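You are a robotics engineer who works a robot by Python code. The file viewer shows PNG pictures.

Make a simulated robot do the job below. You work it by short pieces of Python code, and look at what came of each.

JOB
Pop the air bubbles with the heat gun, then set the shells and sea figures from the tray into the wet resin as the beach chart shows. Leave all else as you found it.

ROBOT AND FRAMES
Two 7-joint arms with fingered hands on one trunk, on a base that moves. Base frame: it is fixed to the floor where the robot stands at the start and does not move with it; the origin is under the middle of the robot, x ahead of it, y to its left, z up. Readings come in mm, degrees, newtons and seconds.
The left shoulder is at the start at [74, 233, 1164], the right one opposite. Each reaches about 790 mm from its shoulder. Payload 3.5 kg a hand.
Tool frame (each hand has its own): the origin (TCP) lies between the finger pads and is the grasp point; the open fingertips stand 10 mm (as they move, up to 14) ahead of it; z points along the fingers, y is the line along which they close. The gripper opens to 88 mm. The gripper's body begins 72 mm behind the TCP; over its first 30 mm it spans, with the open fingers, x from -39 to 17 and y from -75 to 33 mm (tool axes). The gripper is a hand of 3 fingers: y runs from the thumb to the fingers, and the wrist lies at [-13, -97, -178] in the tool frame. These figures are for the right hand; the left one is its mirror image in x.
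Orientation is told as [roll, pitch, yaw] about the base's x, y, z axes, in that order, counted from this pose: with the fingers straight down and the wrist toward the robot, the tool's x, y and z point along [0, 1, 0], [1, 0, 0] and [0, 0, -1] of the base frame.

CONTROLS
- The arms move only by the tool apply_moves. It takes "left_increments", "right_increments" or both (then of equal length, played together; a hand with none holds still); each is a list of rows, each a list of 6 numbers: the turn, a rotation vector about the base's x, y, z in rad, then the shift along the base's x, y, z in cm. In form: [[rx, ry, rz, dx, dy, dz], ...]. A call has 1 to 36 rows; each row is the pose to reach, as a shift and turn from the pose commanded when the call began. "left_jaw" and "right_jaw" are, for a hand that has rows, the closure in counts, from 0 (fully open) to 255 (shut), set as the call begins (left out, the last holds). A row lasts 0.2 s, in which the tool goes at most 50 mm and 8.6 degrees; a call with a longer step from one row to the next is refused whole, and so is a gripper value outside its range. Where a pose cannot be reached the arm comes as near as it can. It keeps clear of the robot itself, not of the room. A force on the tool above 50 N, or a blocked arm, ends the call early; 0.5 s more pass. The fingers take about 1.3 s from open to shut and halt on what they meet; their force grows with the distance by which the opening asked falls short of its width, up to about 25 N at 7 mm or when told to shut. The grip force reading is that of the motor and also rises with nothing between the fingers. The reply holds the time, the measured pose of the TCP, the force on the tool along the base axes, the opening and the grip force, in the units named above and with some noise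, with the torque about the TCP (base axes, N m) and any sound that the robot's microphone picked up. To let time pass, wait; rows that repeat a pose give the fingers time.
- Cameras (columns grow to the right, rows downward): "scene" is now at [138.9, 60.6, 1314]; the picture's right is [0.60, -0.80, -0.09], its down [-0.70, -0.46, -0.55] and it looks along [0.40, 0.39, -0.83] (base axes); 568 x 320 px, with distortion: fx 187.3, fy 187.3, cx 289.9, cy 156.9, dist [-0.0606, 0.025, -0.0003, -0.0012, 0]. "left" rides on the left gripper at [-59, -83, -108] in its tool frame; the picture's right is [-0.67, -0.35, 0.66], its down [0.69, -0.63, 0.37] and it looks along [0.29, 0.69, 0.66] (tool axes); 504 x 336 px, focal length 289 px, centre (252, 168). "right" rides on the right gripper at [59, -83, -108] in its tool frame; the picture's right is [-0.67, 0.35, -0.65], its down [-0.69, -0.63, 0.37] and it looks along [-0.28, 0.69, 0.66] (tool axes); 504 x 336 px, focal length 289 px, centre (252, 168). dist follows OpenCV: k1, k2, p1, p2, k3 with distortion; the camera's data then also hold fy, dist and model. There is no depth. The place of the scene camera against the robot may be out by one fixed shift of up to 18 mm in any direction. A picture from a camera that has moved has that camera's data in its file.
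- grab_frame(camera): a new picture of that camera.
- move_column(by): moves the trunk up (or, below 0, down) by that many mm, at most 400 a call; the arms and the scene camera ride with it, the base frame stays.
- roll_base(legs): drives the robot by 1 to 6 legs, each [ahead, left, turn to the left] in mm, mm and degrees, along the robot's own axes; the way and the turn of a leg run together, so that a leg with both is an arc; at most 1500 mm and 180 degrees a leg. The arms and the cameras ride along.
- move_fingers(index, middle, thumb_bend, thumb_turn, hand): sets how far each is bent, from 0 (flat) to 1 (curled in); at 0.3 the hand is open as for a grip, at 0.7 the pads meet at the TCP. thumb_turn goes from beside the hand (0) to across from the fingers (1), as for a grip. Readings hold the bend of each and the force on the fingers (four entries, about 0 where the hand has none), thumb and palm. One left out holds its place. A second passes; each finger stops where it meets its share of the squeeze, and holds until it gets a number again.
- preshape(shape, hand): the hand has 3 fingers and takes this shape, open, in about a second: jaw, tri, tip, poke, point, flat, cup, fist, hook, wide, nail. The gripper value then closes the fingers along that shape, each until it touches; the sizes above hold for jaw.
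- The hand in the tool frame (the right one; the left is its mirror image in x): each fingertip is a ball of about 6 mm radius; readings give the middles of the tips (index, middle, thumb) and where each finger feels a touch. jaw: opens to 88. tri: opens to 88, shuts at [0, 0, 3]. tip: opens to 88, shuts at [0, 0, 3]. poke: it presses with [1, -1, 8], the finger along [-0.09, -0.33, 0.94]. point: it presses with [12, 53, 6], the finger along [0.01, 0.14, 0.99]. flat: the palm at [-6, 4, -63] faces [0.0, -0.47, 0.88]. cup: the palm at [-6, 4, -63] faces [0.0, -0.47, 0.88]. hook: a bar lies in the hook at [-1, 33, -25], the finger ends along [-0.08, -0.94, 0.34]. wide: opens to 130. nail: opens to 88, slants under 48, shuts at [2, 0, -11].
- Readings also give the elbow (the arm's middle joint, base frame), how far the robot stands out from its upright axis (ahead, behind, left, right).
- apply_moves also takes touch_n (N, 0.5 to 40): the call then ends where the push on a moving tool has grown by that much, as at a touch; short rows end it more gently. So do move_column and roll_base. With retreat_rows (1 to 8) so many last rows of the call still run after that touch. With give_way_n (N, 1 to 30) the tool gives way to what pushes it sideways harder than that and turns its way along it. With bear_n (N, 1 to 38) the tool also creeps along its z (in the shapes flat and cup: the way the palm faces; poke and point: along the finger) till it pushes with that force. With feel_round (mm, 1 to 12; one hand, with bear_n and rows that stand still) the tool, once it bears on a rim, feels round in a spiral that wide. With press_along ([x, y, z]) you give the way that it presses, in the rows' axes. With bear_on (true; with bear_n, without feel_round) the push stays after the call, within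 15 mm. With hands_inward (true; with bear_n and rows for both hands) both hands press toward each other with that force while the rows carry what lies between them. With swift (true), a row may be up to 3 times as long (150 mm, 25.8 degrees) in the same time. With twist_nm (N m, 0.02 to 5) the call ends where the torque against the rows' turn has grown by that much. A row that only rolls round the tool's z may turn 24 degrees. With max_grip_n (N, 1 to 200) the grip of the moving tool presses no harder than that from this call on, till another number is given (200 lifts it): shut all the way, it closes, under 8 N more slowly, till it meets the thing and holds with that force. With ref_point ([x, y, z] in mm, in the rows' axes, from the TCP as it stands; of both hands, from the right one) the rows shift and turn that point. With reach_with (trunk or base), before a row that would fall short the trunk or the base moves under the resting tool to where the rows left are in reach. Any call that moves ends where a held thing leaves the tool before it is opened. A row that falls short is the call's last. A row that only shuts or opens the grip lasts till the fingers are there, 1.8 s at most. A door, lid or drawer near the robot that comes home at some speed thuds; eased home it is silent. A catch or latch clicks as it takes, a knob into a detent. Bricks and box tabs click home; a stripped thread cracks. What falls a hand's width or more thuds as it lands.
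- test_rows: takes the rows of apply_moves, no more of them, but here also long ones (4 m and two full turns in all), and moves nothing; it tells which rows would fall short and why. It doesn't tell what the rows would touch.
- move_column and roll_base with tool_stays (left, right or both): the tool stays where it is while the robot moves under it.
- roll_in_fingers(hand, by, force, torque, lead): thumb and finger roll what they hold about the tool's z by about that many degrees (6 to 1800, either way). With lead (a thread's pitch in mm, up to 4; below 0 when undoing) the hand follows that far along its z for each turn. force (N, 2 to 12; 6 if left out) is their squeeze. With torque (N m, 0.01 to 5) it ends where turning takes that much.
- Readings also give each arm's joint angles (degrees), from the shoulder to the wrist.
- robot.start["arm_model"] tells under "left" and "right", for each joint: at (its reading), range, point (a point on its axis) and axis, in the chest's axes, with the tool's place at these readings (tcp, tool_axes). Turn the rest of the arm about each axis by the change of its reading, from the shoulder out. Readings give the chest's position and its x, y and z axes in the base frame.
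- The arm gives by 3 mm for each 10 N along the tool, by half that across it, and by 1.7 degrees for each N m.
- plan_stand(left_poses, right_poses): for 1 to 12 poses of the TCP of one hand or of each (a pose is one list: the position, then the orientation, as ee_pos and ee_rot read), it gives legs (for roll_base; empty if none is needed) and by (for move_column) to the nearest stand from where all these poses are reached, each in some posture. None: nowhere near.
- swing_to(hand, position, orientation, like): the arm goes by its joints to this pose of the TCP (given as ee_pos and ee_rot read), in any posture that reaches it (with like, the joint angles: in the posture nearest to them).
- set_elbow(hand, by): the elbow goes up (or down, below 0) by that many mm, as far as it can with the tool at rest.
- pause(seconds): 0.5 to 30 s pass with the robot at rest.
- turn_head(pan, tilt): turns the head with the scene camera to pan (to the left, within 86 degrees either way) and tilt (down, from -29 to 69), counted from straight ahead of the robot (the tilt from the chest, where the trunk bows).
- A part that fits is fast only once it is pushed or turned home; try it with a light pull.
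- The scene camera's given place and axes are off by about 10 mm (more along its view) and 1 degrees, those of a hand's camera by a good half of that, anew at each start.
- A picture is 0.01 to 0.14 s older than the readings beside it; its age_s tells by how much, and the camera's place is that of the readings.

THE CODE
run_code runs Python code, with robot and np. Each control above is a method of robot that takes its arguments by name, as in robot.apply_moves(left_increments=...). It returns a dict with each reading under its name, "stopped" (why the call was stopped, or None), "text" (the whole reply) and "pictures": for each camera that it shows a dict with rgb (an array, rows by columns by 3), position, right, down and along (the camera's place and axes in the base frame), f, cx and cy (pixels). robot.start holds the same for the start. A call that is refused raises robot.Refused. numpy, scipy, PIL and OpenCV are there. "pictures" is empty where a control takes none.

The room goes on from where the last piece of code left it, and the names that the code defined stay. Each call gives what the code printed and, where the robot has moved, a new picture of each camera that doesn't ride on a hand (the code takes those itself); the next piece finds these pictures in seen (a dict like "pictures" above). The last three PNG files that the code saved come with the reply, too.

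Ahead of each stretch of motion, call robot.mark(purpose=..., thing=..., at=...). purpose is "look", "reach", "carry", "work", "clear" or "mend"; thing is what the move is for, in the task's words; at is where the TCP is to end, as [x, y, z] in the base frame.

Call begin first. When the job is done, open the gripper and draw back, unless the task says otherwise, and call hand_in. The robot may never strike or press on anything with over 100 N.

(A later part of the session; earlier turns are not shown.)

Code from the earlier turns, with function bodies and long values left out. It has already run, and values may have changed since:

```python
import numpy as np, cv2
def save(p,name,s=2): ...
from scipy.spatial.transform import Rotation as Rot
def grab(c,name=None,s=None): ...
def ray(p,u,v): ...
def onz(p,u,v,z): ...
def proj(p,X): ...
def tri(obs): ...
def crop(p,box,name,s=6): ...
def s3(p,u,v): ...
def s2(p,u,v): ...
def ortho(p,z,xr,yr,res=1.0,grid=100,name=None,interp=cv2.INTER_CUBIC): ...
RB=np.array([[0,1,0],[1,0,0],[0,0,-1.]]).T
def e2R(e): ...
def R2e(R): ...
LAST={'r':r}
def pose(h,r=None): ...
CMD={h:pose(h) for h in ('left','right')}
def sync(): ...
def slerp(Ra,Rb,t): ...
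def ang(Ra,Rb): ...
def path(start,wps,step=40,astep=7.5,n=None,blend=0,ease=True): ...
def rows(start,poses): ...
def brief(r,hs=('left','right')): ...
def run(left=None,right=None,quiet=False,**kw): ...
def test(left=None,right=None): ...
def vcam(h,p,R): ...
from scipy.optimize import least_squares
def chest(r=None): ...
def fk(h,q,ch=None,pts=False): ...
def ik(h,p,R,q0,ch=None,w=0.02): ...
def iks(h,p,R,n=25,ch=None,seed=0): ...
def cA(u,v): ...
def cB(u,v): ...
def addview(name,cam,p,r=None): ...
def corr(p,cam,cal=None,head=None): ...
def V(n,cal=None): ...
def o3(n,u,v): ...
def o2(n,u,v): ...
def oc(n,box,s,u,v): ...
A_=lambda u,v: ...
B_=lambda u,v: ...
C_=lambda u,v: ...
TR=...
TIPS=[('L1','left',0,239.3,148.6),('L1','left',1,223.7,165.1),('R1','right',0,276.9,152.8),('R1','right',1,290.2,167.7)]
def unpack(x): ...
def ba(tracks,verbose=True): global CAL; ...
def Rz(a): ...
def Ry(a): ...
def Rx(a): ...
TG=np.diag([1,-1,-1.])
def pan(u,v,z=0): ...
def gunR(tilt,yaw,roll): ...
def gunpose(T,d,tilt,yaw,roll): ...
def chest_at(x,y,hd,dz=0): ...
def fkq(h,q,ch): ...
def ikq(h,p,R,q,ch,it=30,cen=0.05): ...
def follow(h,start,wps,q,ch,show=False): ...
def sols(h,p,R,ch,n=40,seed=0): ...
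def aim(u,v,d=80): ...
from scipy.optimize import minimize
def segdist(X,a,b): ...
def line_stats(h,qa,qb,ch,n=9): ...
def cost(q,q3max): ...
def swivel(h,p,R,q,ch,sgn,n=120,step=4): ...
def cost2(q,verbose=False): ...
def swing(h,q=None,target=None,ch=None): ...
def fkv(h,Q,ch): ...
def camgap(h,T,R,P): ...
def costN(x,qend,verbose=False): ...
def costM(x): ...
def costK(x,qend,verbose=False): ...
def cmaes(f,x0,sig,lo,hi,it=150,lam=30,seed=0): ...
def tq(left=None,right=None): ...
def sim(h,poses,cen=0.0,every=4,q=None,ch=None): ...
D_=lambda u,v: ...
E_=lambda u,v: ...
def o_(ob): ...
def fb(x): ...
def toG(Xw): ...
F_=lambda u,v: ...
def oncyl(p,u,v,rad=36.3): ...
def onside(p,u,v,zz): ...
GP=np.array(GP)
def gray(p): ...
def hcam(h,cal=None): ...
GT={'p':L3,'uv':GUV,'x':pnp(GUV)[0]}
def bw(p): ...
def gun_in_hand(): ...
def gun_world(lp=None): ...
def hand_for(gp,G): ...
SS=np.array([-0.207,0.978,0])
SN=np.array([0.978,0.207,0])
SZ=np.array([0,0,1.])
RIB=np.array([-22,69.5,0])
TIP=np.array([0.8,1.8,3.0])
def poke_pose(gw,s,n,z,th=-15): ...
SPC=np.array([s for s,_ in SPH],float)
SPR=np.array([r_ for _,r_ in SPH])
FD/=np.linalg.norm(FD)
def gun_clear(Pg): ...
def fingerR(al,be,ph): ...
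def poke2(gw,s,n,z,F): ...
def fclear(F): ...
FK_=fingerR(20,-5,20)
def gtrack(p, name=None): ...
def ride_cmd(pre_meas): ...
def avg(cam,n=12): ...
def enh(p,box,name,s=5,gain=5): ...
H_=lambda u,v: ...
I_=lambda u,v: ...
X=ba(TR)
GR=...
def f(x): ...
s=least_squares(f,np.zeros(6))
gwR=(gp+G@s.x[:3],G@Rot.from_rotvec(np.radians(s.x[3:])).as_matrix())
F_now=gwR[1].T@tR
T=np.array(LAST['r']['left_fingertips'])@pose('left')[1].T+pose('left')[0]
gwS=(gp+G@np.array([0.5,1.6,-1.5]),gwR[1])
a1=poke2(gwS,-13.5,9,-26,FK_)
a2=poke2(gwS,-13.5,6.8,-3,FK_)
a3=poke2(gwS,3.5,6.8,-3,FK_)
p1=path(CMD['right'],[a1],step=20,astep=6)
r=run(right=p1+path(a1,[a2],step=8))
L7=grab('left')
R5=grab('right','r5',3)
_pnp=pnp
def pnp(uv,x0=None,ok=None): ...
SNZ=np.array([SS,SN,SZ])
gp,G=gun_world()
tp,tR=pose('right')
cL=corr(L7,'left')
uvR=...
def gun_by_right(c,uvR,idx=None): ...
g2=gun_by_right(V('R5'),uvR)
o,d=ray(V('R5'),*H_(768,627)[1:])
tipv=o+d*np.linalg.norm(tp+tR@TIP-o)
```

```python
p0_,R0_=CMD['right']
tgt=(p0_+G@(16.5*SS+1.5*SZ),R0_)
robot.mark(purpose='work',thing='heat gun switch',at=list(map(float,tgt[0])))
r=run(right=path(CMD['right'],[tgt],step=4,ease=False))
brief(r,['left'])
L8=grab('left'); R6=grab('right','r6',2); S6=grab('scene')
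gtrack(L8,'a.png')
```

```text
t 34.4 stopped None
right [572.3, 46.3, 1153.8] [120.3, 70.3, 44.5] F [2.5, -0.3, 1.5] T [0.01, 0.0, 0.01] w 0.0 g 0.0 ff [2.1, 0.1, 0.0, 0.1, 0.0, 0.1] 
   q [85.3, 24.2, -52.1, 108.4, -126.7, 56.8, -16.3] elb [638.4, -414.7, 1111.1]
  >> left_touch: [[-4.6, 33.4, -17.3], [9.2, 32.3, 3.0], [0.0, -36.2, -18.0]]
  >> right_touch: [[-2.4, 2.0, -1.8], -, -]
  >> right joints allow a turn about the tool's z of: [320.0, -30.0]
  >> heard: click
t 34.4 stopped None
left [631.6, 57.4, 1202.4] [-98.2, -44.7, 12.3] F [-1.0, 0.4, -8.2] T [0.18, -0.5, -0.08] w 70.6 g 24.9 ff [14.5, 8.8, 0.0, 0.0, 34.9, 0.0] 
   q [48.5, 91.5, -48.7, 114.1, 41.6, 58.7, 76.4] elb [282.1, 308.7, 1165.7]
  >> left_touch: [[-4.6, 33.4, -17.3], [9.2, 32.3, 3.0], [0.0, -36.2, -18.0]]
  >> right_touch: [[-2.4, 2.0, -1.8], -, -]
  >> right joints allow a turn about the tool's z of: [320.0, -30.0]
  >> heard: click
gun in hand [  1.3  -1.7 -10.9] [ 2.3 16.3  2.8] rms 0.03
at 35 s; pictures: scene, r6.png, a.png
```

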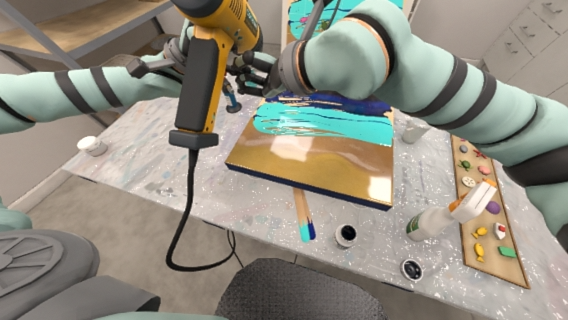

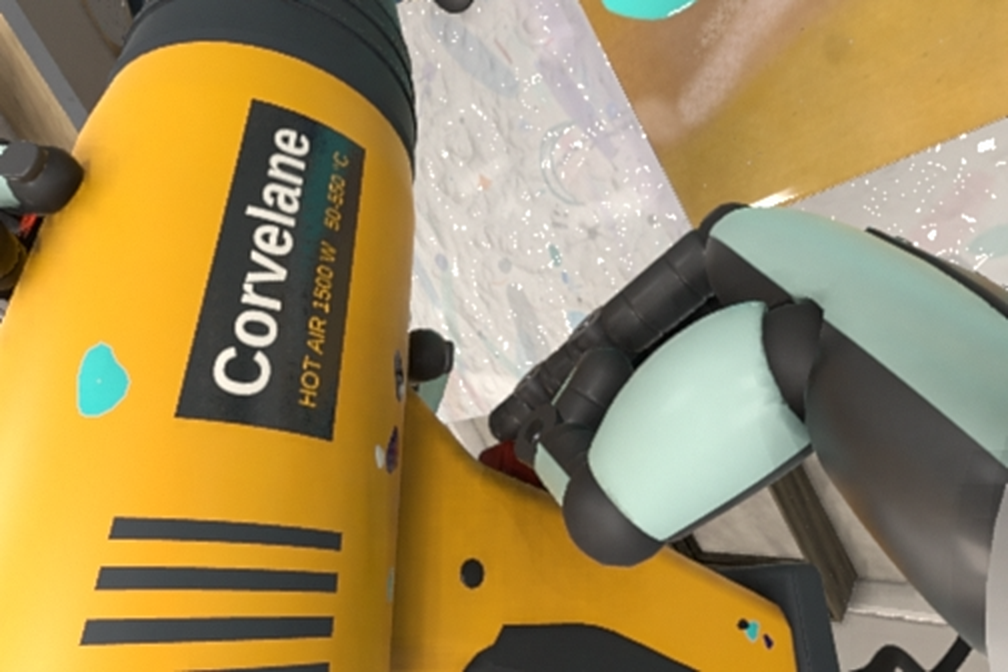

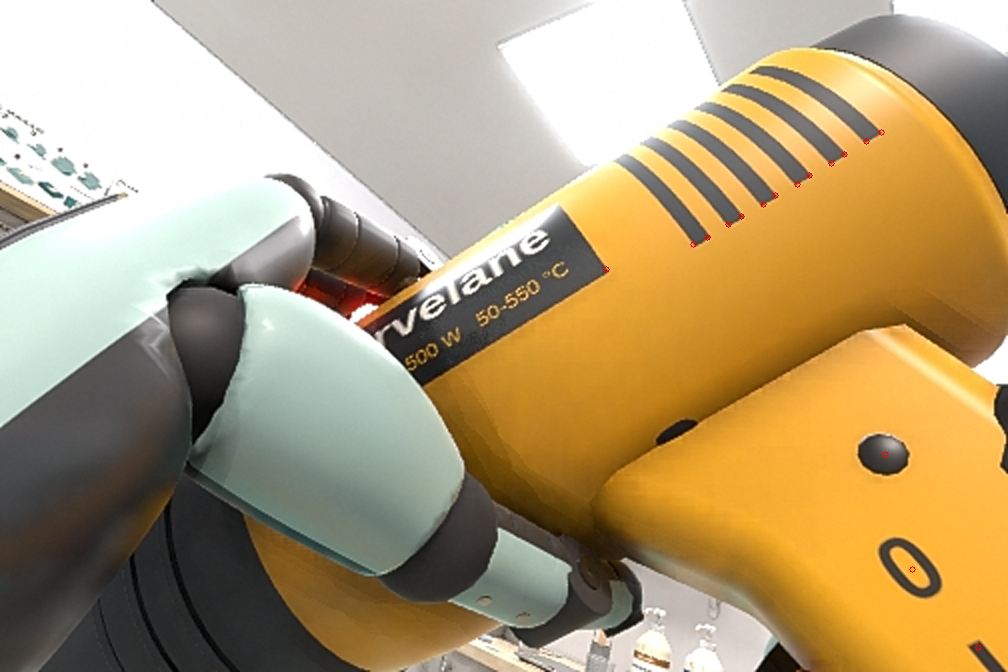

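```python
ZP=869.; P0=np.array([535.6,139.,ZP]); HD=10.7
EF=Rz(HD)[:,0]; ER=-Rz(HD)[:,1]; PB=np.array([ER,EF,[0,0,1.]])
def topan(Xw): return (np.array(Xw)-P0)@PB.T
print([topan(X[i]).round(1) for i in (21,22,34,35)], 'base',topan([224,-238.7,ZP]).round(),'jar',topan([520,-238,850]).round())
def gunG(tf,tr,hz):
    n=EF*np.tan(np.radians(tf))+ER*np.tan(np.radians(tr))-np.array([0,0,1.]); n/=np.linalg.norm(n)
    h=Rz(HD+hz)[:,0]; h=h-n*(h@n); h/=np.linalg.norm(h); return np.array([n,h,np.cross(n,h)]).T
def aim2(u,v,d,prm):
    G=gunG(*prm); gp=pan(u,v)-G[:,0]*(d+142); return hand_for(gp,G),(gp,G)
chN=chest(); SH=fkq('left',LAST['r']['left_joint angles'],chN)[2][1]; print('shoulder',topan(SH).round())
def evalp(u,v,d,prm,sh,verbose=False):
    (p,R),(gp,G)=aim2(u,v,d,prm); W=p+R@[13,-97,-178]; ft=topan(gp+G@[-112,235,0]); D=np.linalg.norm(W-sh)
    tl=np.degrees(np.arccos(-G[2,0]))
    c=0.02*tl**2+0.004*(prm[2]-175)**2+max(0,D-555)+max(0,285-D)+2*max(0,990-W[2])+max(0,ft[0]-270)+max(0,-160-ft[1])
    if ft[1]>0: c+=2*max(0,150-(ft[2]+110)*155/(ft[1]+155))
    if verbose: print((u,v,d),np.round(prm),'tilt',round(tl),'D',round(D),'wr',topan(W).round(),'cord exit',ft.round(),'cost',round(c))
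    return c
for nm,sh in (('now',SH),('low100',SH+45*EF-[0,0,100])):
  for d in (100,150):
    print(nm,d)
    for u,v in [(20,-30),(230,-30),(440,-30),(230,220),(440,220),(20,430),(230,430),(435,430)]:
        s=minimize(lambda x:evalp(u,v,d,x,sh),[10,0,170],method='Nelder-Mead',options=dict(maxfev=200,initial_simplex=[[10,0,170],[25,0,170],[10,12,170],[10,0,150]]))
        evalp(u,v,d,s.x,sh,True)
```

```text
[array([ 0. , -0. , -0.6]), array([ -1.1, 454.7,   0. ]), array([456.2,   0.7,  -0.5]), array([457.3, 451.2,   0. ])] base [ 313. -376.    0.] jar [368. -85. -19.]
shoulder [  72. -307.  278.]
now 100
(20, -30, 100) [-14.  -0. 162.] tilt 14 D 368 wr [-159.  -32.  196.] cord exit [ -54. -160.  398.] cost 5
(230, -30, 100) [-14.  -0. 162.] tilt 14 D 288 wr [ 52. -32. 196.] cord exit [ 156. -160.  398.] cost 5
(440, -30, 100) [ -9.   5. 144.] tilt 10 D 373 wr [239.   8. 168.] cord exit [ 267. -160.  366.] cost 6
(230, 220, 100) [ -0.  -0. 175.] tilt 0 D 446 wr [ 68. 130. 189.] cord exit [210. -14. 354.] cost 0
(440, 220, 100) [ -1.   8. 149.] tilt 8 D 554 wr [229. 211. 160.] cord exit [270.  21. 335.] cost 4
(20, 430, 100) [ 10.  -4. 215.] tilt 11 D 555 wr [-33. 225. 159.] cord exit [180. 180. 304.] cost 9
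(230, 430, 100) [ 14.  15. 212.] tilt 20 D 555 wr [116. 223. 121.] cord exit [270. 153. 320.] cost 13
(435, 430, 100) [ 30.  12. 152.] tilt 32 D 674 wr [221. 331. 121.] cord exit [270.  81. 178.] cost 141
now 150
(20, -30, 150) [-13.  -0. 168.] tilt 13 D 348 wr [-151.  -42.  250.] cord exit [ -27. -160.  446.] cost 4
(230, -30, 150) [-12.   0. 161.] tilt 12 D 285 wr [ 50. -25. 244.] cord exit [ 153. -160.  442.] cost 4
(440, -30, 150) [ -9.   6. 147.] tilt 11 D 355 wr [231.   4. 216.] cord exit [ 270. -160.  416.] cost 5
(230, 220, 150) [ -0.  -0. 175.] tilt 0 D 439 wr [ 68. 130. 239.] cord exit [210. -14. 404.] cost 0
(440, 220, 150) [ -1.   9. 152.] tilt 9 D 537 wr [222. 204. 209.] cord exit [270.  17. 385.] cost 4
(20, 430, 150) [ 10.  -3. 207.] tilt 10 D 555 wr [-57. 229. 213.] cord exit [149. 156. 356.] cost 6
(230, 430, 150) [ 12.   4. 196.] tilt 13 D 555 wr [ 96. 241. 195.] cord exit [270. 125. 352.] cost 5
(435, 430, 150) [  6.  43. 226.] tilt 43 D 591 wr [233. 239. 121.] cord exit [270. 210. 378.] cost 83
low100 100
(20, -30, 100) [-14.  -0. 162.] tilt 14 D 326 wr [-158.  -32.  196.] cord exit [ -54. -160.  398.] cost 5
(230, -30, 100) [ -8.   0. 138.] tilt 8 D 285 wr [ 46.  22. 184.] cord exit [  73. -154.  375.] cost 7
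(440, -30, 100) [ -9.   5. 144.] tilt 10 D 318 wr [239.   8. 168.] cord exit [ 267. -160.  366.] cost 6
(230, 220, 100) [ -0.  -0. 175.] tilt 0 D 393 wr [ 68. 130. 189.] cord exit [210. -14. 354.] cost 0
(440, 220, 100) [ -1.   8. 149.] tilt 8 D 499 wr [229. 211. 161.] cord exit [270.  21. 335.] cost 4
(20, 430, 100) [  5.  -2. 198.] tilt 5 D 555 wr [-90. 269. 179.] cord exit [100. 176. 331.] cost 3
(230, 430, 100) [  4.   0. 189.] tilt 4 D 555 wr [ 93. 292. 180.] cord exit [264. 175. 338.] cost 1
(435, 430, 100) [ 31.  12. 152.] tilt 32 D 614 wr [221. 331. 121.] cord exit [270.  80. 176.] cost 82
low100 150
(20, -30, 150) [-13.  -0. 168.] tilt 13 D 322 wr [-151.  -42.  250.] cord exit [ -27. -160.  446.] cost 4
(230, -30, 150) [ -9.  -1. 143.] tilt 9 D 285 wr [ 49.  15. 238.] cord exit [  96. -156.  430.] cost 5
(440, -30, 150) [ -9.   6. 147.] tilt 11 D 313 wr [231.   4. 216.] cord exit [ 270. -160.  416.] cost 5
(230, 220, 150) [ -0.  -0. 175.] tilt 0 D 397 wr [ 68. 130. 239.] cord exit [210. -14. 404.] cost 0
(440, 220, 150) [ -1.   9. 152.] tilt 9 D 490 wr [222. 204. 209.] cord exit [270.  17. 385.] cost 4
(20, 430, 150) [  6.  -1. 195.] tilt 6 D 555 wr [-97. 264. 224.] cord exit [ 88. 160. 375.] cost 2
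(230, 430, 150) [  4.   0. 187.] tilt 4 D 555 wr [ 89. 290. 229.] cord exit [257. 168. 386.] cost 1
(435, 430, 150) [ 16.  25. 173.] tilt 29 D 567 wr [197. 288. 121.] cord exit [270. 102. 289.] cost 28
at 35 s; pictures: none, as the robot has not moved
```

```python
MASK=np.zeros((336,504),np.uint8)
cv2.fillPoly(MASK,[np.array([(241,208),(262,178),(300,150),(350,108),(365,98),(400,102),(440,112),(504,140),(504,336),(470,290),(408,228),(330,275),(310,287),(285,275),(278,250),(258,232)],np.int32)],1)
def cam_at(h,p,R):
    c=hcam(h); q={k:R@c[k] for k in ('position','right','down','along')}; q['position']=q['position']+p; q.update(f=289.2,cx=252.,cy=168.); return q
UU,VV=np.meshgrid(np.arange(10,456,22),np.arange(10,456,22)[::-1]); GRID=P0+UU[...,None]*ER+VV[...,None]*EF
def cover(c,mask=MASK):
    Xs=GRID.reshape(-1,3); uv=proj(c,Xs); dep=(Xs-c['position'])@c['along']
    ok=(dep>0)&(uv[:,0]>3)&(uv[:,0]<500)&(uv[:,1]>3)&(uv[:,1]<332)
    ok[ok]=mask[uv[ok,1].astype(int),uv[ok,0].astype(int)]==0
    return np.where(ok,dep/289.2,np.nan).reshape(UU.shape)
def showcov(cv): print('\n'.join(''.join('.' if np.isnan(x) else ('%x'%min(15,int(x*10))) for x in row) for row in cv))
for pos,e in [((270,110,110),(0,0,70)),((270,130,120),(0,15,70)),((260,120,120),(-15,10,50))]:
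    R=Rz(e[2])@Ry(e[1])@Rx(e[0])@RB; c=cam_at('right',pan(*pos),R); print(pos,e,topan(c['position']).round()); showcov(cover(c))
```

```text
(270, 110, 110) (0, 0, 70) [319.  10. 220.]
...........feeed.....
...........eeddd.....
f..........edddc.....
ff..........ddcc.....
ff..........cccb.....
fff.........ccb......
ffff.........bb......
fffee........ba......
feeedd.......aa......
eeedddc......aa......
eedddccb....a99......
dddcccbbb..a999......
ddcccbbbaaa9998......
dcccbbaaa999888......
ccbbbaaa9998887......
cbbbaaa99988877......
bbbaaa998887776......
baaa99988877766......
.aa999888777666......
..9998877766655......
...8887776665........
(270, 130, 120) (0, 15, 70) [292.  46. 250.]
f..........eedddd....
ff..........ddddc....
ff..........ddccc....
ff...........cccc....
ffe..........ccbb....
eeee.........cbbb....
eeedd.........bbb....
eddddd........baa....
ddddccc.......aaa....
ddcccccb......aa9....
dccccbbbb....a99.....
cccbbbbbaa..a999.....
ccbbbbaaaaa99999.....
bbbbbaaaa9999988.....
.bbaaaaa99998888.....
..aaaa9999888887.....
..aa999998888777.....
...9999888887777.....
....988888777776.....
....888877777666.....
.....88777766........
(260, 120, 120) (-15, 10, 50) [241.   6. 225.]
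fffffff...........fff
ffffffff..........fff
ffffffff..........fff
ffffeeeee.........eee
eeeeeeeee.........eee
dddddddddd........ddd
.ddddddddd.......ddd.
.ccccccccc.......ccc.
.cccccccccc....bbbb..
..bbbbbbbbb...bbbbb..
..bbbbbbbbaa.aaaaaa..
...aaaaaaaaaaaaaaa...
...aa9999999999999...
...99999999999999....
....8888888888888....
....888888888888.....
.....77777777777.....
.....77777777777.....
.....6666666666......
......666665555......
.....................
at 35 s; pictures: none, as the robot has not moved
```

```python
from scipy.interpolate import RegularGridInterpolator as RGI
PRM=np.array([[(-13,0,165),(3,0,172),(22,-4,188)],[(-13,0,160),(4,2,170),(27,3,185)],[(-9,5,144),(4,8,150),(30,12,160)]],float)
def prm(u,v): return RGI(([20,230,440],[-30,220,430]),PRM,bounds_error=False,fill_value=None)([u,v])[0]
def gpose(u,v,d): return aim2(u,v,d,prm(u,v))[0]
for u,v in [(25,-45),(25,435),(85,435),(145,435),(205,435),(265,435),(325,435)]: evalp(u,v,90,prm(u,v),SH,True)
O1=(pan(280,105,105),Rz(72)@Ry(-3)@RB)
gp,G=gun_world(); p0_,R0_=CMD['right']
back=[(p0_+G@(-3*SS+2*SN-6*SZ),R0_),(p0_+G@(-4*SS+8*SN-30*SZ),R0_)]
pr=back+path(back[-1],[(p0_+G@(15*SN-110*SZ),slerp(R0_,O1[1],0.15)),O1],step=35,astep=7.5,blend=50,ease=False)
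L_start=gpose(25,-50,130)
pl=[CMD['left']]*4+path(CMD['left'],[L_start],n=len(pr)-4)
sim('right',pr); o=sim('left',pl)
cl=[]
for (pL,RL),(p,R) in zip(pl,pr):
    g1,G1=gun_world((pL,RL)); cl.append(int((gun_clear((p+np.vstack([SPC,TIP])@R.T-g1)@G1)-np.r_[SPR,6]).min()))
print(cl); print(tq(left=pl,right=pr))
lane=[gpose(25,v,90) for v in np.linspace(-30,435,8)]+[gpose(85,v,90) for v in np.linspace(435,-45,8)]
sim('left',lane,q=o[-1][0],every=2); print(tq(left=[L_start]+lane))
```

```text
(25, -45, 90) [-14.  -0. 164.] tilt 14 D 347 wr [-151.  -57.  188.] cord exit [ -40. -181.  388.] cost 26
(25, 435, 90) [ 23.  -4. 188.] tilt 23 D 603 wr [-102.  250.  126.] cord exit [ 77.  89. 226.] cost 59
(85, 435, 90) [ 24.  -2. 187.] tilt 24 D 591 wr [-49. 249. 118.] cord exit [126.  83. 218.] cost 55
(145, 435, 90) [ 25.   0. 187.] tilt 25 D 584 wr [  5. 248. 109.] cord exit [174.  77. 210.] cost 66
(205, 435, 90) [ 27.   2. 186.] tilt 27 D 582 wr [ 60. 247. 100.] cord exit [224.  71. 202.] cost 84
(265, 435, 90) [ 28.   5. 181.] tilt 28 D 593 wr [105. 256.  96.] cord exit [255.  66. 193.] cost 105
(325, 435, 90) [ 29.   7. 174.] tilt 30 D 614 wr [147. 275.  95.] cord exit [274.  65. 184.] cost 132
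3 [ 603.  -27. 1134.] [  78.   36.  -48.  112. -112.   59.  -47.] 0 elb [ 637. -484. 1097.] wr [ 631. -216. 1202.]
7 [ 625.  -64. 1101.] [  79.   41.  -51.  106. -101.   64.  -90.] 0 elb [ 636. -508. 1113.] wr [ 674. -236. 1198.]
11 [ 644.  -79. 1065.] [  84.   42.  -57.  101. -100.   67. -123.] 0 elb [ 640. -503. 1135.] wr [ 694. -227. 1194.]
15 [ 662.  -94. 1029.] [  90.   44.  -67.  100. -102.   63. -147.] 0 elb [ 641. -501. 1163.] wr [ 695. -220. 1185.]
19 [ 681. -109.  992.] [  99.   47.  -82.  103. -105.   50. -161.] 0 elb [ 638. -499. 1204.] wr [ 680. -218. 1163.]
21 [ 691. -117.  974.] [ 103.   47.  -91.  106. -110.   42. -163.] 0 elb [ 636. -497. 1221.] wr [ 670. -221. 1147.]
3 [ 633.   58. 1203.] [ 49.  91. -49. 113.  41.  59.  77.] 0 elb [ 288.  311. 1163.] wr [ 555.  219. 1108.]
7 [ 618.   68. 1189.] [ 48.  97. -52. 116.  42.  59.  88.] 0 elb [ 267.  311. 1184.] wr [ 530.  230. 1103.]
11 [ 601.   80. 1174.] [ 47. 103. -56. 119.  40.  59. 103.] 0 elb [ 246.  308. 1207.] wr [ 504.  243. 1099.]
15 [ 583.   92. 1158.] [ 46. 108. -59. 120.  36.  60. 119.] 0 elb [ 229.  303. 1226.] wr [ 482.  257. 1098.]
19 [ 566.  103. 1143.] [ 44. 112. -61. 120.  28.  63. 136.] 0 elb [ 216.  297. 1240.] wr [ 464.  272. 1096.]
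21 [ 559.  108. 1137.] [ 43. 113. -61. 120.  25.  64. 142.] 0 elb [ 213.  295. 1245.] wr [ 458.  278. 1096.]
[12, 23, 45, 68, 87, 103, 109, 115, 120, 125, 130, 136, 142, 149, 157, 166, 177, 187, 196, 203, 209, 213]
every row is in reach
1 [ 613.  118. 1103.] [ 46.  99. -62. 109.  23.  60. 140.] 0 elb [ 254.  311. 1189.] wr [ 508.  285. 1056.]
3 [ 710.  136. 1105.] [ 56.  82. -62.  87.  17.  58. 142.] 0 elb [ 327.  303. 1136.] wr [ 601.  298. 1049.]
5 [ 800.  147. 1101.] [ 60.  64. -57.  63.   8.  59. 138.] 0 elb [ 402.  265. 1088.] wr [ 682.  297. 1032.]
7 [ 887.  155. 1087.] [ 74.  35. -51.  11.  -7.  80. 124.] 7 elb [ 510.  149. 1074.] wr [753. 281. 999.]
9 [ 847.   97. 1095.] [ 61.  49. -46.  55.   2.  55. 132.] 0 elb [ 444.  220. 1049.] wr [ 729.  238. 1010.]
11 [ 762.   87. 1105.] [ 57.  70. -56.  83.  14.  48. 143.] 0 elb [ 374.  282. 1096.] wr [ 653.  246. 1041.]
13 [ 664.   68. 1104.] [ 46.  86. -53. 107.  23.  44. 143.] 0 elb [ 296.  310. 1138.] wr [ 560.  234. 1053.]
15 [ 564.   47. 1098.] [ 29. 103. -46. 126.  30.  50. 138.] 0 elb [ 232.  309. 1196.] wr [ 467.  220. 1056.]
left hand would fall short: row 9 (row 9: the arm is stretched; short by 7.0 mm and 1.0 degrees; another posture of the arm reaches the last pose; with reach_with the robot looks for a place from which the rows are in reach)
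at 35 s; pictures: scene
```

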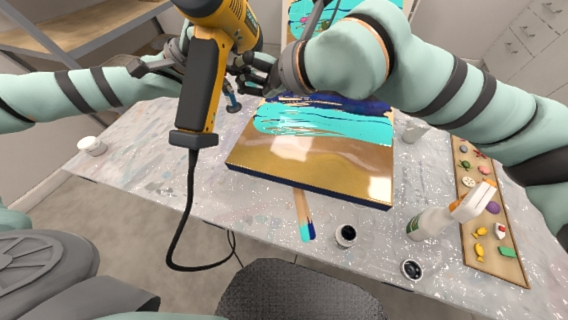

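```python
O1=(pan(275,105,105),Rz(60)@Ry(0)@Rx(-6)@RB)
showcov(cover(cam_at('right',*O1)))
pr=back+path(back[-1],[(p0_+G@(15*SN-110*SZ),slerp(R0_,O1[1],0.2)),O1],step=40,astep=8,blend=50,ease=False)
L_start=gpose(15,-60,150)
pl=[CMD['left']]*4+path(CMD['left'],[L_start],n=len(pr)-4)
o=sim('right',pr,every=6); s=tq(left=pl,right=pr); print(s)
if s.startswith('every'):
    robot.mark(purpose='look',thing='air bubbles',at=list(map(float,O1[0])))
    r=run(left=pl,right=pr)
    B1=avg('right',10); L9=grab('left'); S7=grab('scene','s7')
    gtrack(L9); enh(B1,(0,0,504,336),'a.png',3,4)
```

```text
ffff..........ffffe..
ffff...........eeee..
fffff..........eedd..
ffffff.........ddd...
ffffff.........ddc...
ffffffe........ccc...
fffeeeee.......cbb...
feeeeddd.......bbb...
eeeddddcc......ba....
eddddcccc.....aaa....
dddccccbbb...aaa9....
cccccbbbbaa.a9999....
ccbbbbbaaaa99998.....
bbbbaaaaa9999888.....
.baaaa9999988887.....
.aaa999988888777.....
..9999888877777......
...988887777666......
....88777766665......
....77776666555......
.....666665..........
5 [ 611.  -49. 1125.] [  82.   40.  -49.  109. -105.   65.  -69.] 0 elb [ 640. -496. 1122.] wr [ 651. -225. 1218.]
11 [ 643.  -77. 1066.] [  91.   42.  -62.  101. -105.   72. -117.] 0 elb [ 643. -489. 1169.] wr [ 678. -208. 1216.]
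17 [ 674. -100. 1005.] [ 102.   43.  -81.  104. -116.   64. -141.] 0 elb [ 639. -476. 1216.] wr [ 656. -191. 1185.]
20 [ 690. -112.  974.] [ 108.   42.  -93.  108. -129.   56. -143.] 0 elb [ 635. -467. 1237.] wr [ 636. -193. 1152.]
every row is in reach
t 40.0 stopped None
left [552.8, 116.3, 1153.3] [-110.3, 17.9, -4.5] F [0.0, -0.8, -7.3] T [-0.07, -0.48, 0.01] w 72.0 g 25.1 ff [17.3, 11.9, 0.1, 0.0, 31.2, 0.0] 
   q [39.7, 117.2, -57.5, 120.1, 25.4, 67.3, 144.3] elb [200.7, 284.1, 1264.2]
right [689.6, -112.3, 974.3] [-6.1, 0.0, 59.7] F [0.1, -0.7, 0.4] T [0.01, -0.01, 0.02] w 0.0 g 0.2 ff [0.0, 0.0, 0.0, 0.0, 0.0, 0.0] 
   q [103.1, 42.7, -86.7, 109.1, -132.2, 62.3, -146.9] elb [640.9, -477.8, 1217.8]
  >> left_touch: [[-4.9, 36.5, -16.8], [10.9, 35.4, 3.7], [-2.8, -37.2, -1.5]]
  >> left joints allow a turn about the tool's z of: [200.0, -20.0]
  >> right joints allow a turn about the tool's z of: [350.0, -10.0]
gun in hand [ -6.9  22.1 -37.7] [-55.8  13.5   9.6] rms 0.06
at 40 s; pictures: scene, s7.png, a.png
```

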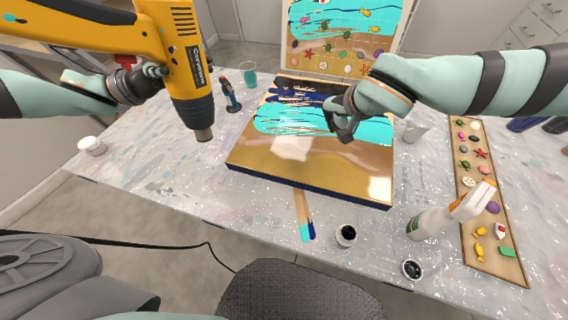

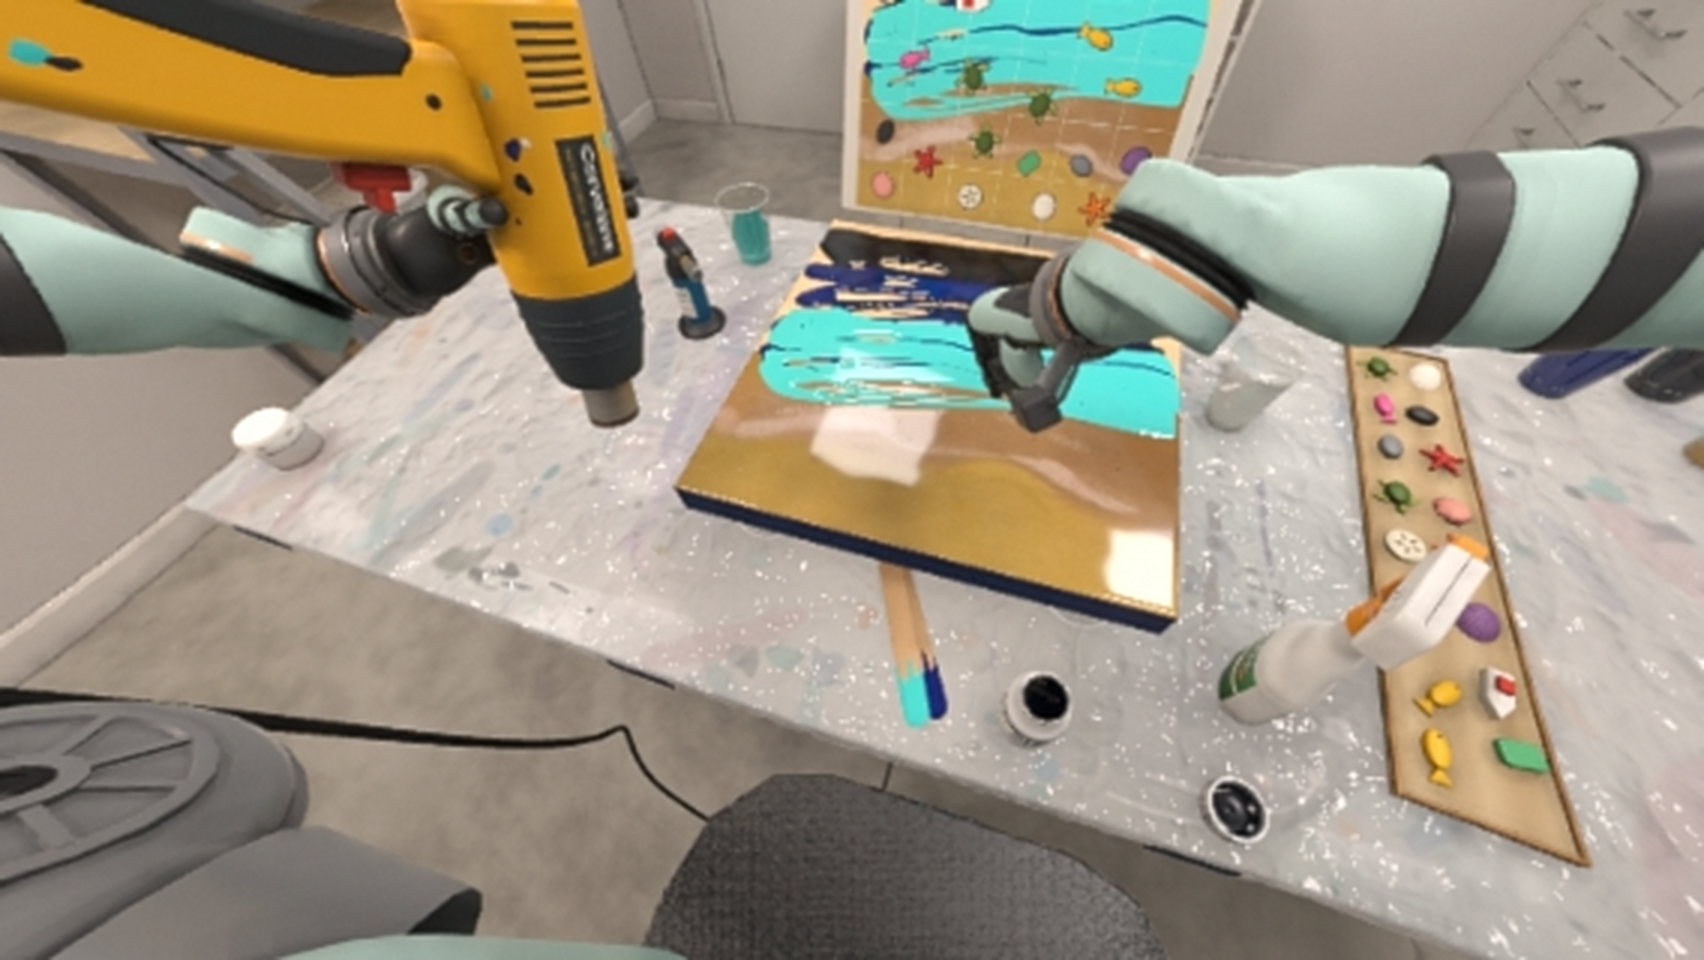

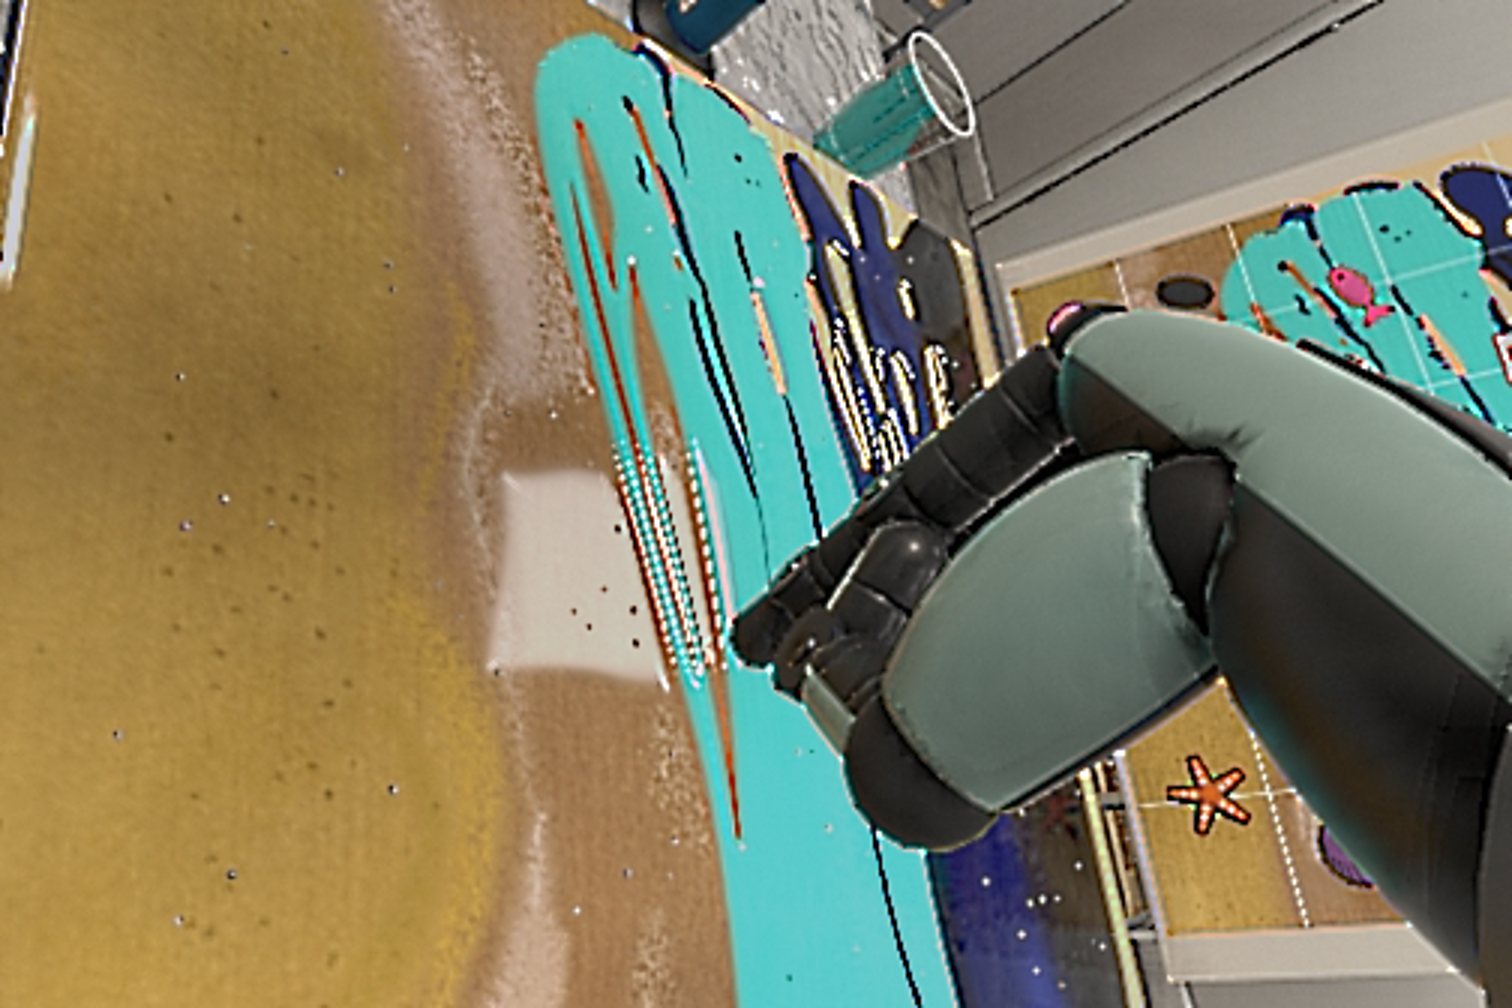

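```python
save(L9,'a.png',3); print(LAST['r']['left_fingertips'])
```

```text
[[-2.8, 44.6, 3.8], [10.8, 37.7, 4.5], [-1.1, -38.2, 3.3]]
at 40 s; pictures: a.png
```

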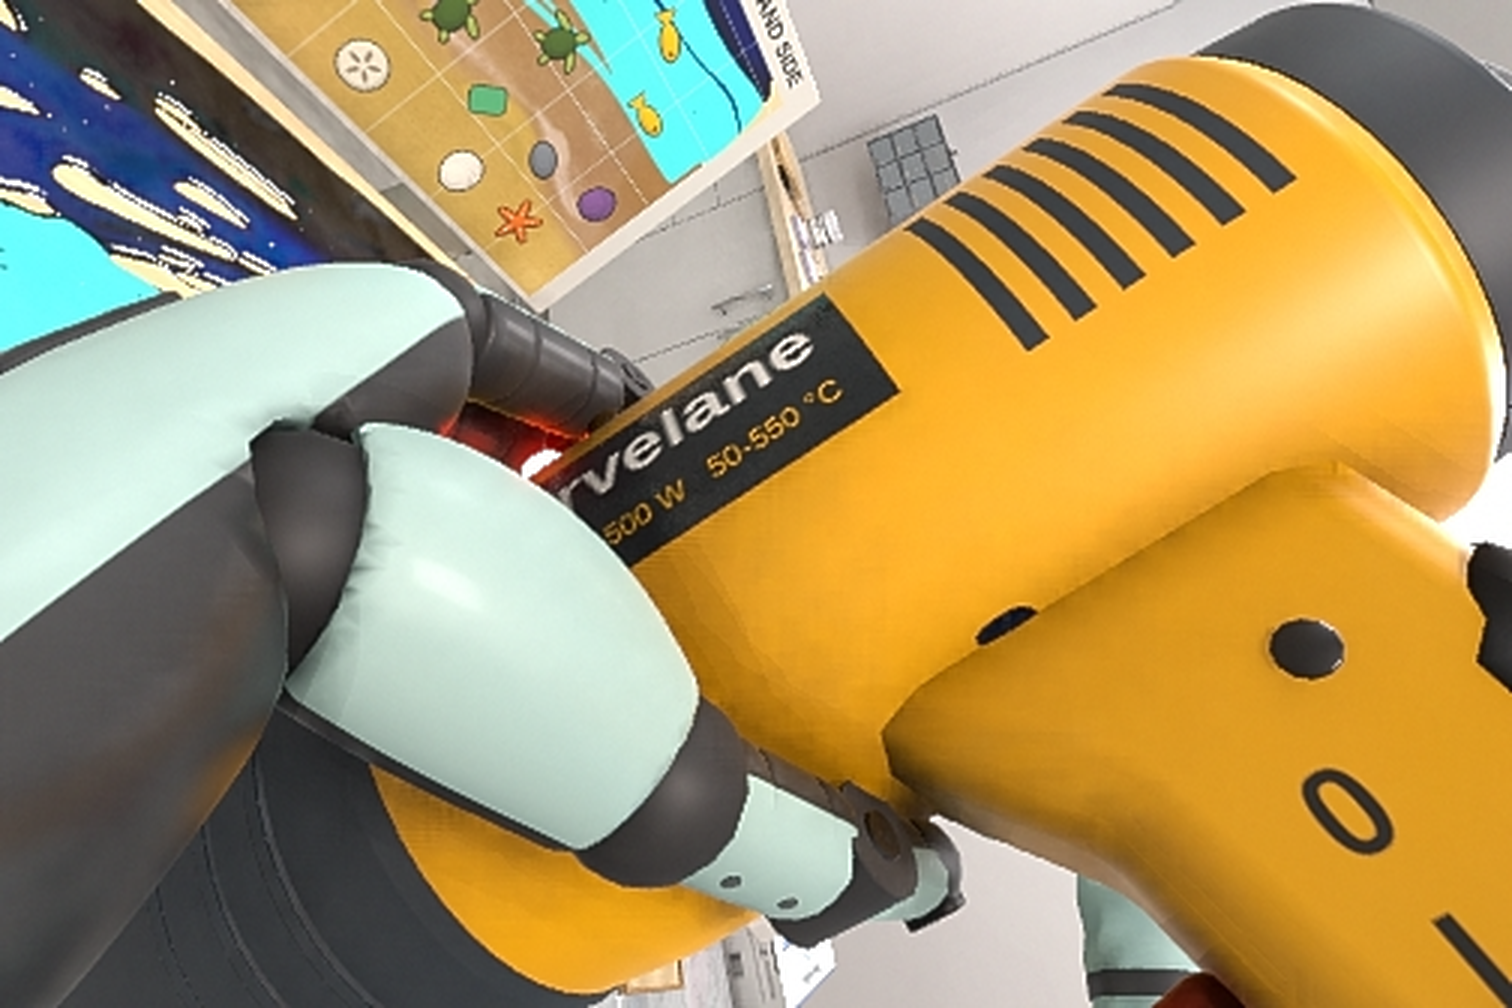

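```python
uv=np.array([o3('',u,v)[1:] for u,v in [(901,390),(1028,351),(1050,339),(1077,320),(1098,308),(1125,289),(1146,277),(1175,258),(1197,246),(1225,225),(1247,213),(1275,192),(1296,179),(1307,649),(1348,812),(1442,917)]])
x,e=pnp(uv,np.array([1,-1.5,-11,.04,.28,.05])); GT.update(p=L9,uv=uv,x=x); print(x[:3].round(1),np.degrees(x[3:]).round(1),e)
def bw(p):
    f=p['rgb'].astype(np.float32); y=(f[...,0]-f[...,2])/(f[...,0]+f[...,2]+20)
    return (cv2.GaussianBlur(np.clip((y-0.1)/0.2,0,1),(0,0),1.0)*255).astype(np.uint8)
_gtrack=gtrack
def gtrack(p,name=None):
    old=dict(GT); _gtrack(p,name)
    if np.abs(GT['x'][:3]-old['x'][:3]).max()>8 or np.degrees(np.abs(GT['x'][3:]-old['x'][3:])).max()>15: GT.update(old); print('REJECTED')
def gtraj(pts,speed,d=90):
    pts=np.array([list(p)+[d]*(3-len(p)) for p in pts],float); s=np.r_[0,np.cumsum(np.linalg.norm(np.diff(pts,axis=0),axis=1))]
    n=int(np.ceil(s[-1]/(speed*0.2))); t=np.linspace(0,s[-1],n+1)[1:]
    U=np.stack([np.interp(t,s,pts[:,k]) for k in range(3)],1); return [gpose(*w_) for w_ in U],U
def maxstep(h,ps):
    a=[CMD[h]]+ps; return max(np.linalg.norm(p[0]-q[0]) for p,q in zip(a[:-1],a[1:])),max(ang(p[1],q[1]) for p,q in zip(a[:-1],a[1:]))
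ps,U=gtraj([(25,-30),(25,240),(40,255),(70,255),(85,240),(85,-35)],100)
ps=[gpose(20,-45,118)]+[gpose(25,-30,90)]+ps+[gpose(90,-55,120),gpose(95,-62,150)]
print(len(ps),maxstep('left',ps)); s=tq(left=ps); print(s); o=sim('left',ps,every=9)
if s.startswith('every'):
    robot.mark(purpose='work',thing='air bubbles',at=list(map(float,ps[-1][0])))
    r=run(left=ps)
    B2=avg('right',10); L9=grab('left'); S7=grab('scene','s7')
    gtrack(L9); enh(B2,(0,0,504,336),'a.png',3,4)
```

```text
[  0.8   2.  -10.8] [-1.4 15.4  1.9] 0.41264813623493596
35 (np.float64(29.638114306865717), np.float64(4.040790474552482))
every row is in reach
8 [ 662.  128. 1104.] [ 51.  88. -61.  95.  14.  62. 143.] 0 elb [ 297.  310. 1152.] wr [ 566.  299. 1052.]
17 [ 771.  105. 1103.] [ 60.  67. -58.  73.   8.  58. 141.] 0 elb [ 388.  274. 1095.] wr [ 670.  268. 1038.]
26 [ 654.   66. 1104.] [ 49.  87. -58. 106.  20.  50. 143.] 0 elb [ 299.  309. 1145.] wr [ 562.  240. 1052.]
34 [ 565.   38. 1156.] [ 46. 107. -55. 127.  28.  52. 148.] 0 elb [ 232.  303. 1225.] wr [ 481.  218. 1111.]
t 49.0 stopped None
left [561.6, 35.5, 1153.7] [-111.0, 15.7, -10.3] F [0.3, 1.1, -8.2] T [-0.2, -0.6, -0.06] w 72.9 g 25.0 ff [16.8, 12.2, 0.0, 0.0, 31.0, 0.0] 
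   q [41.0, 107.2, -50.7, 127.9, 29.2, 51.8, 146.2] elb [227.7, 302.1, 1226.7]
  >> left_touch: [[-5.0, 37.0, -17.0], [10.6, 34.5, 3.5], [-0.1, -37.1, -1.5]]
  >> left joints allow a turn about the tool's z of: [360.0, -10.0]
gun in hand [  1.    3.  -11.8] [-3.3 14.   5. ] rms 0.1
at 49 s; pictures: scene, s7.png, a.png
```

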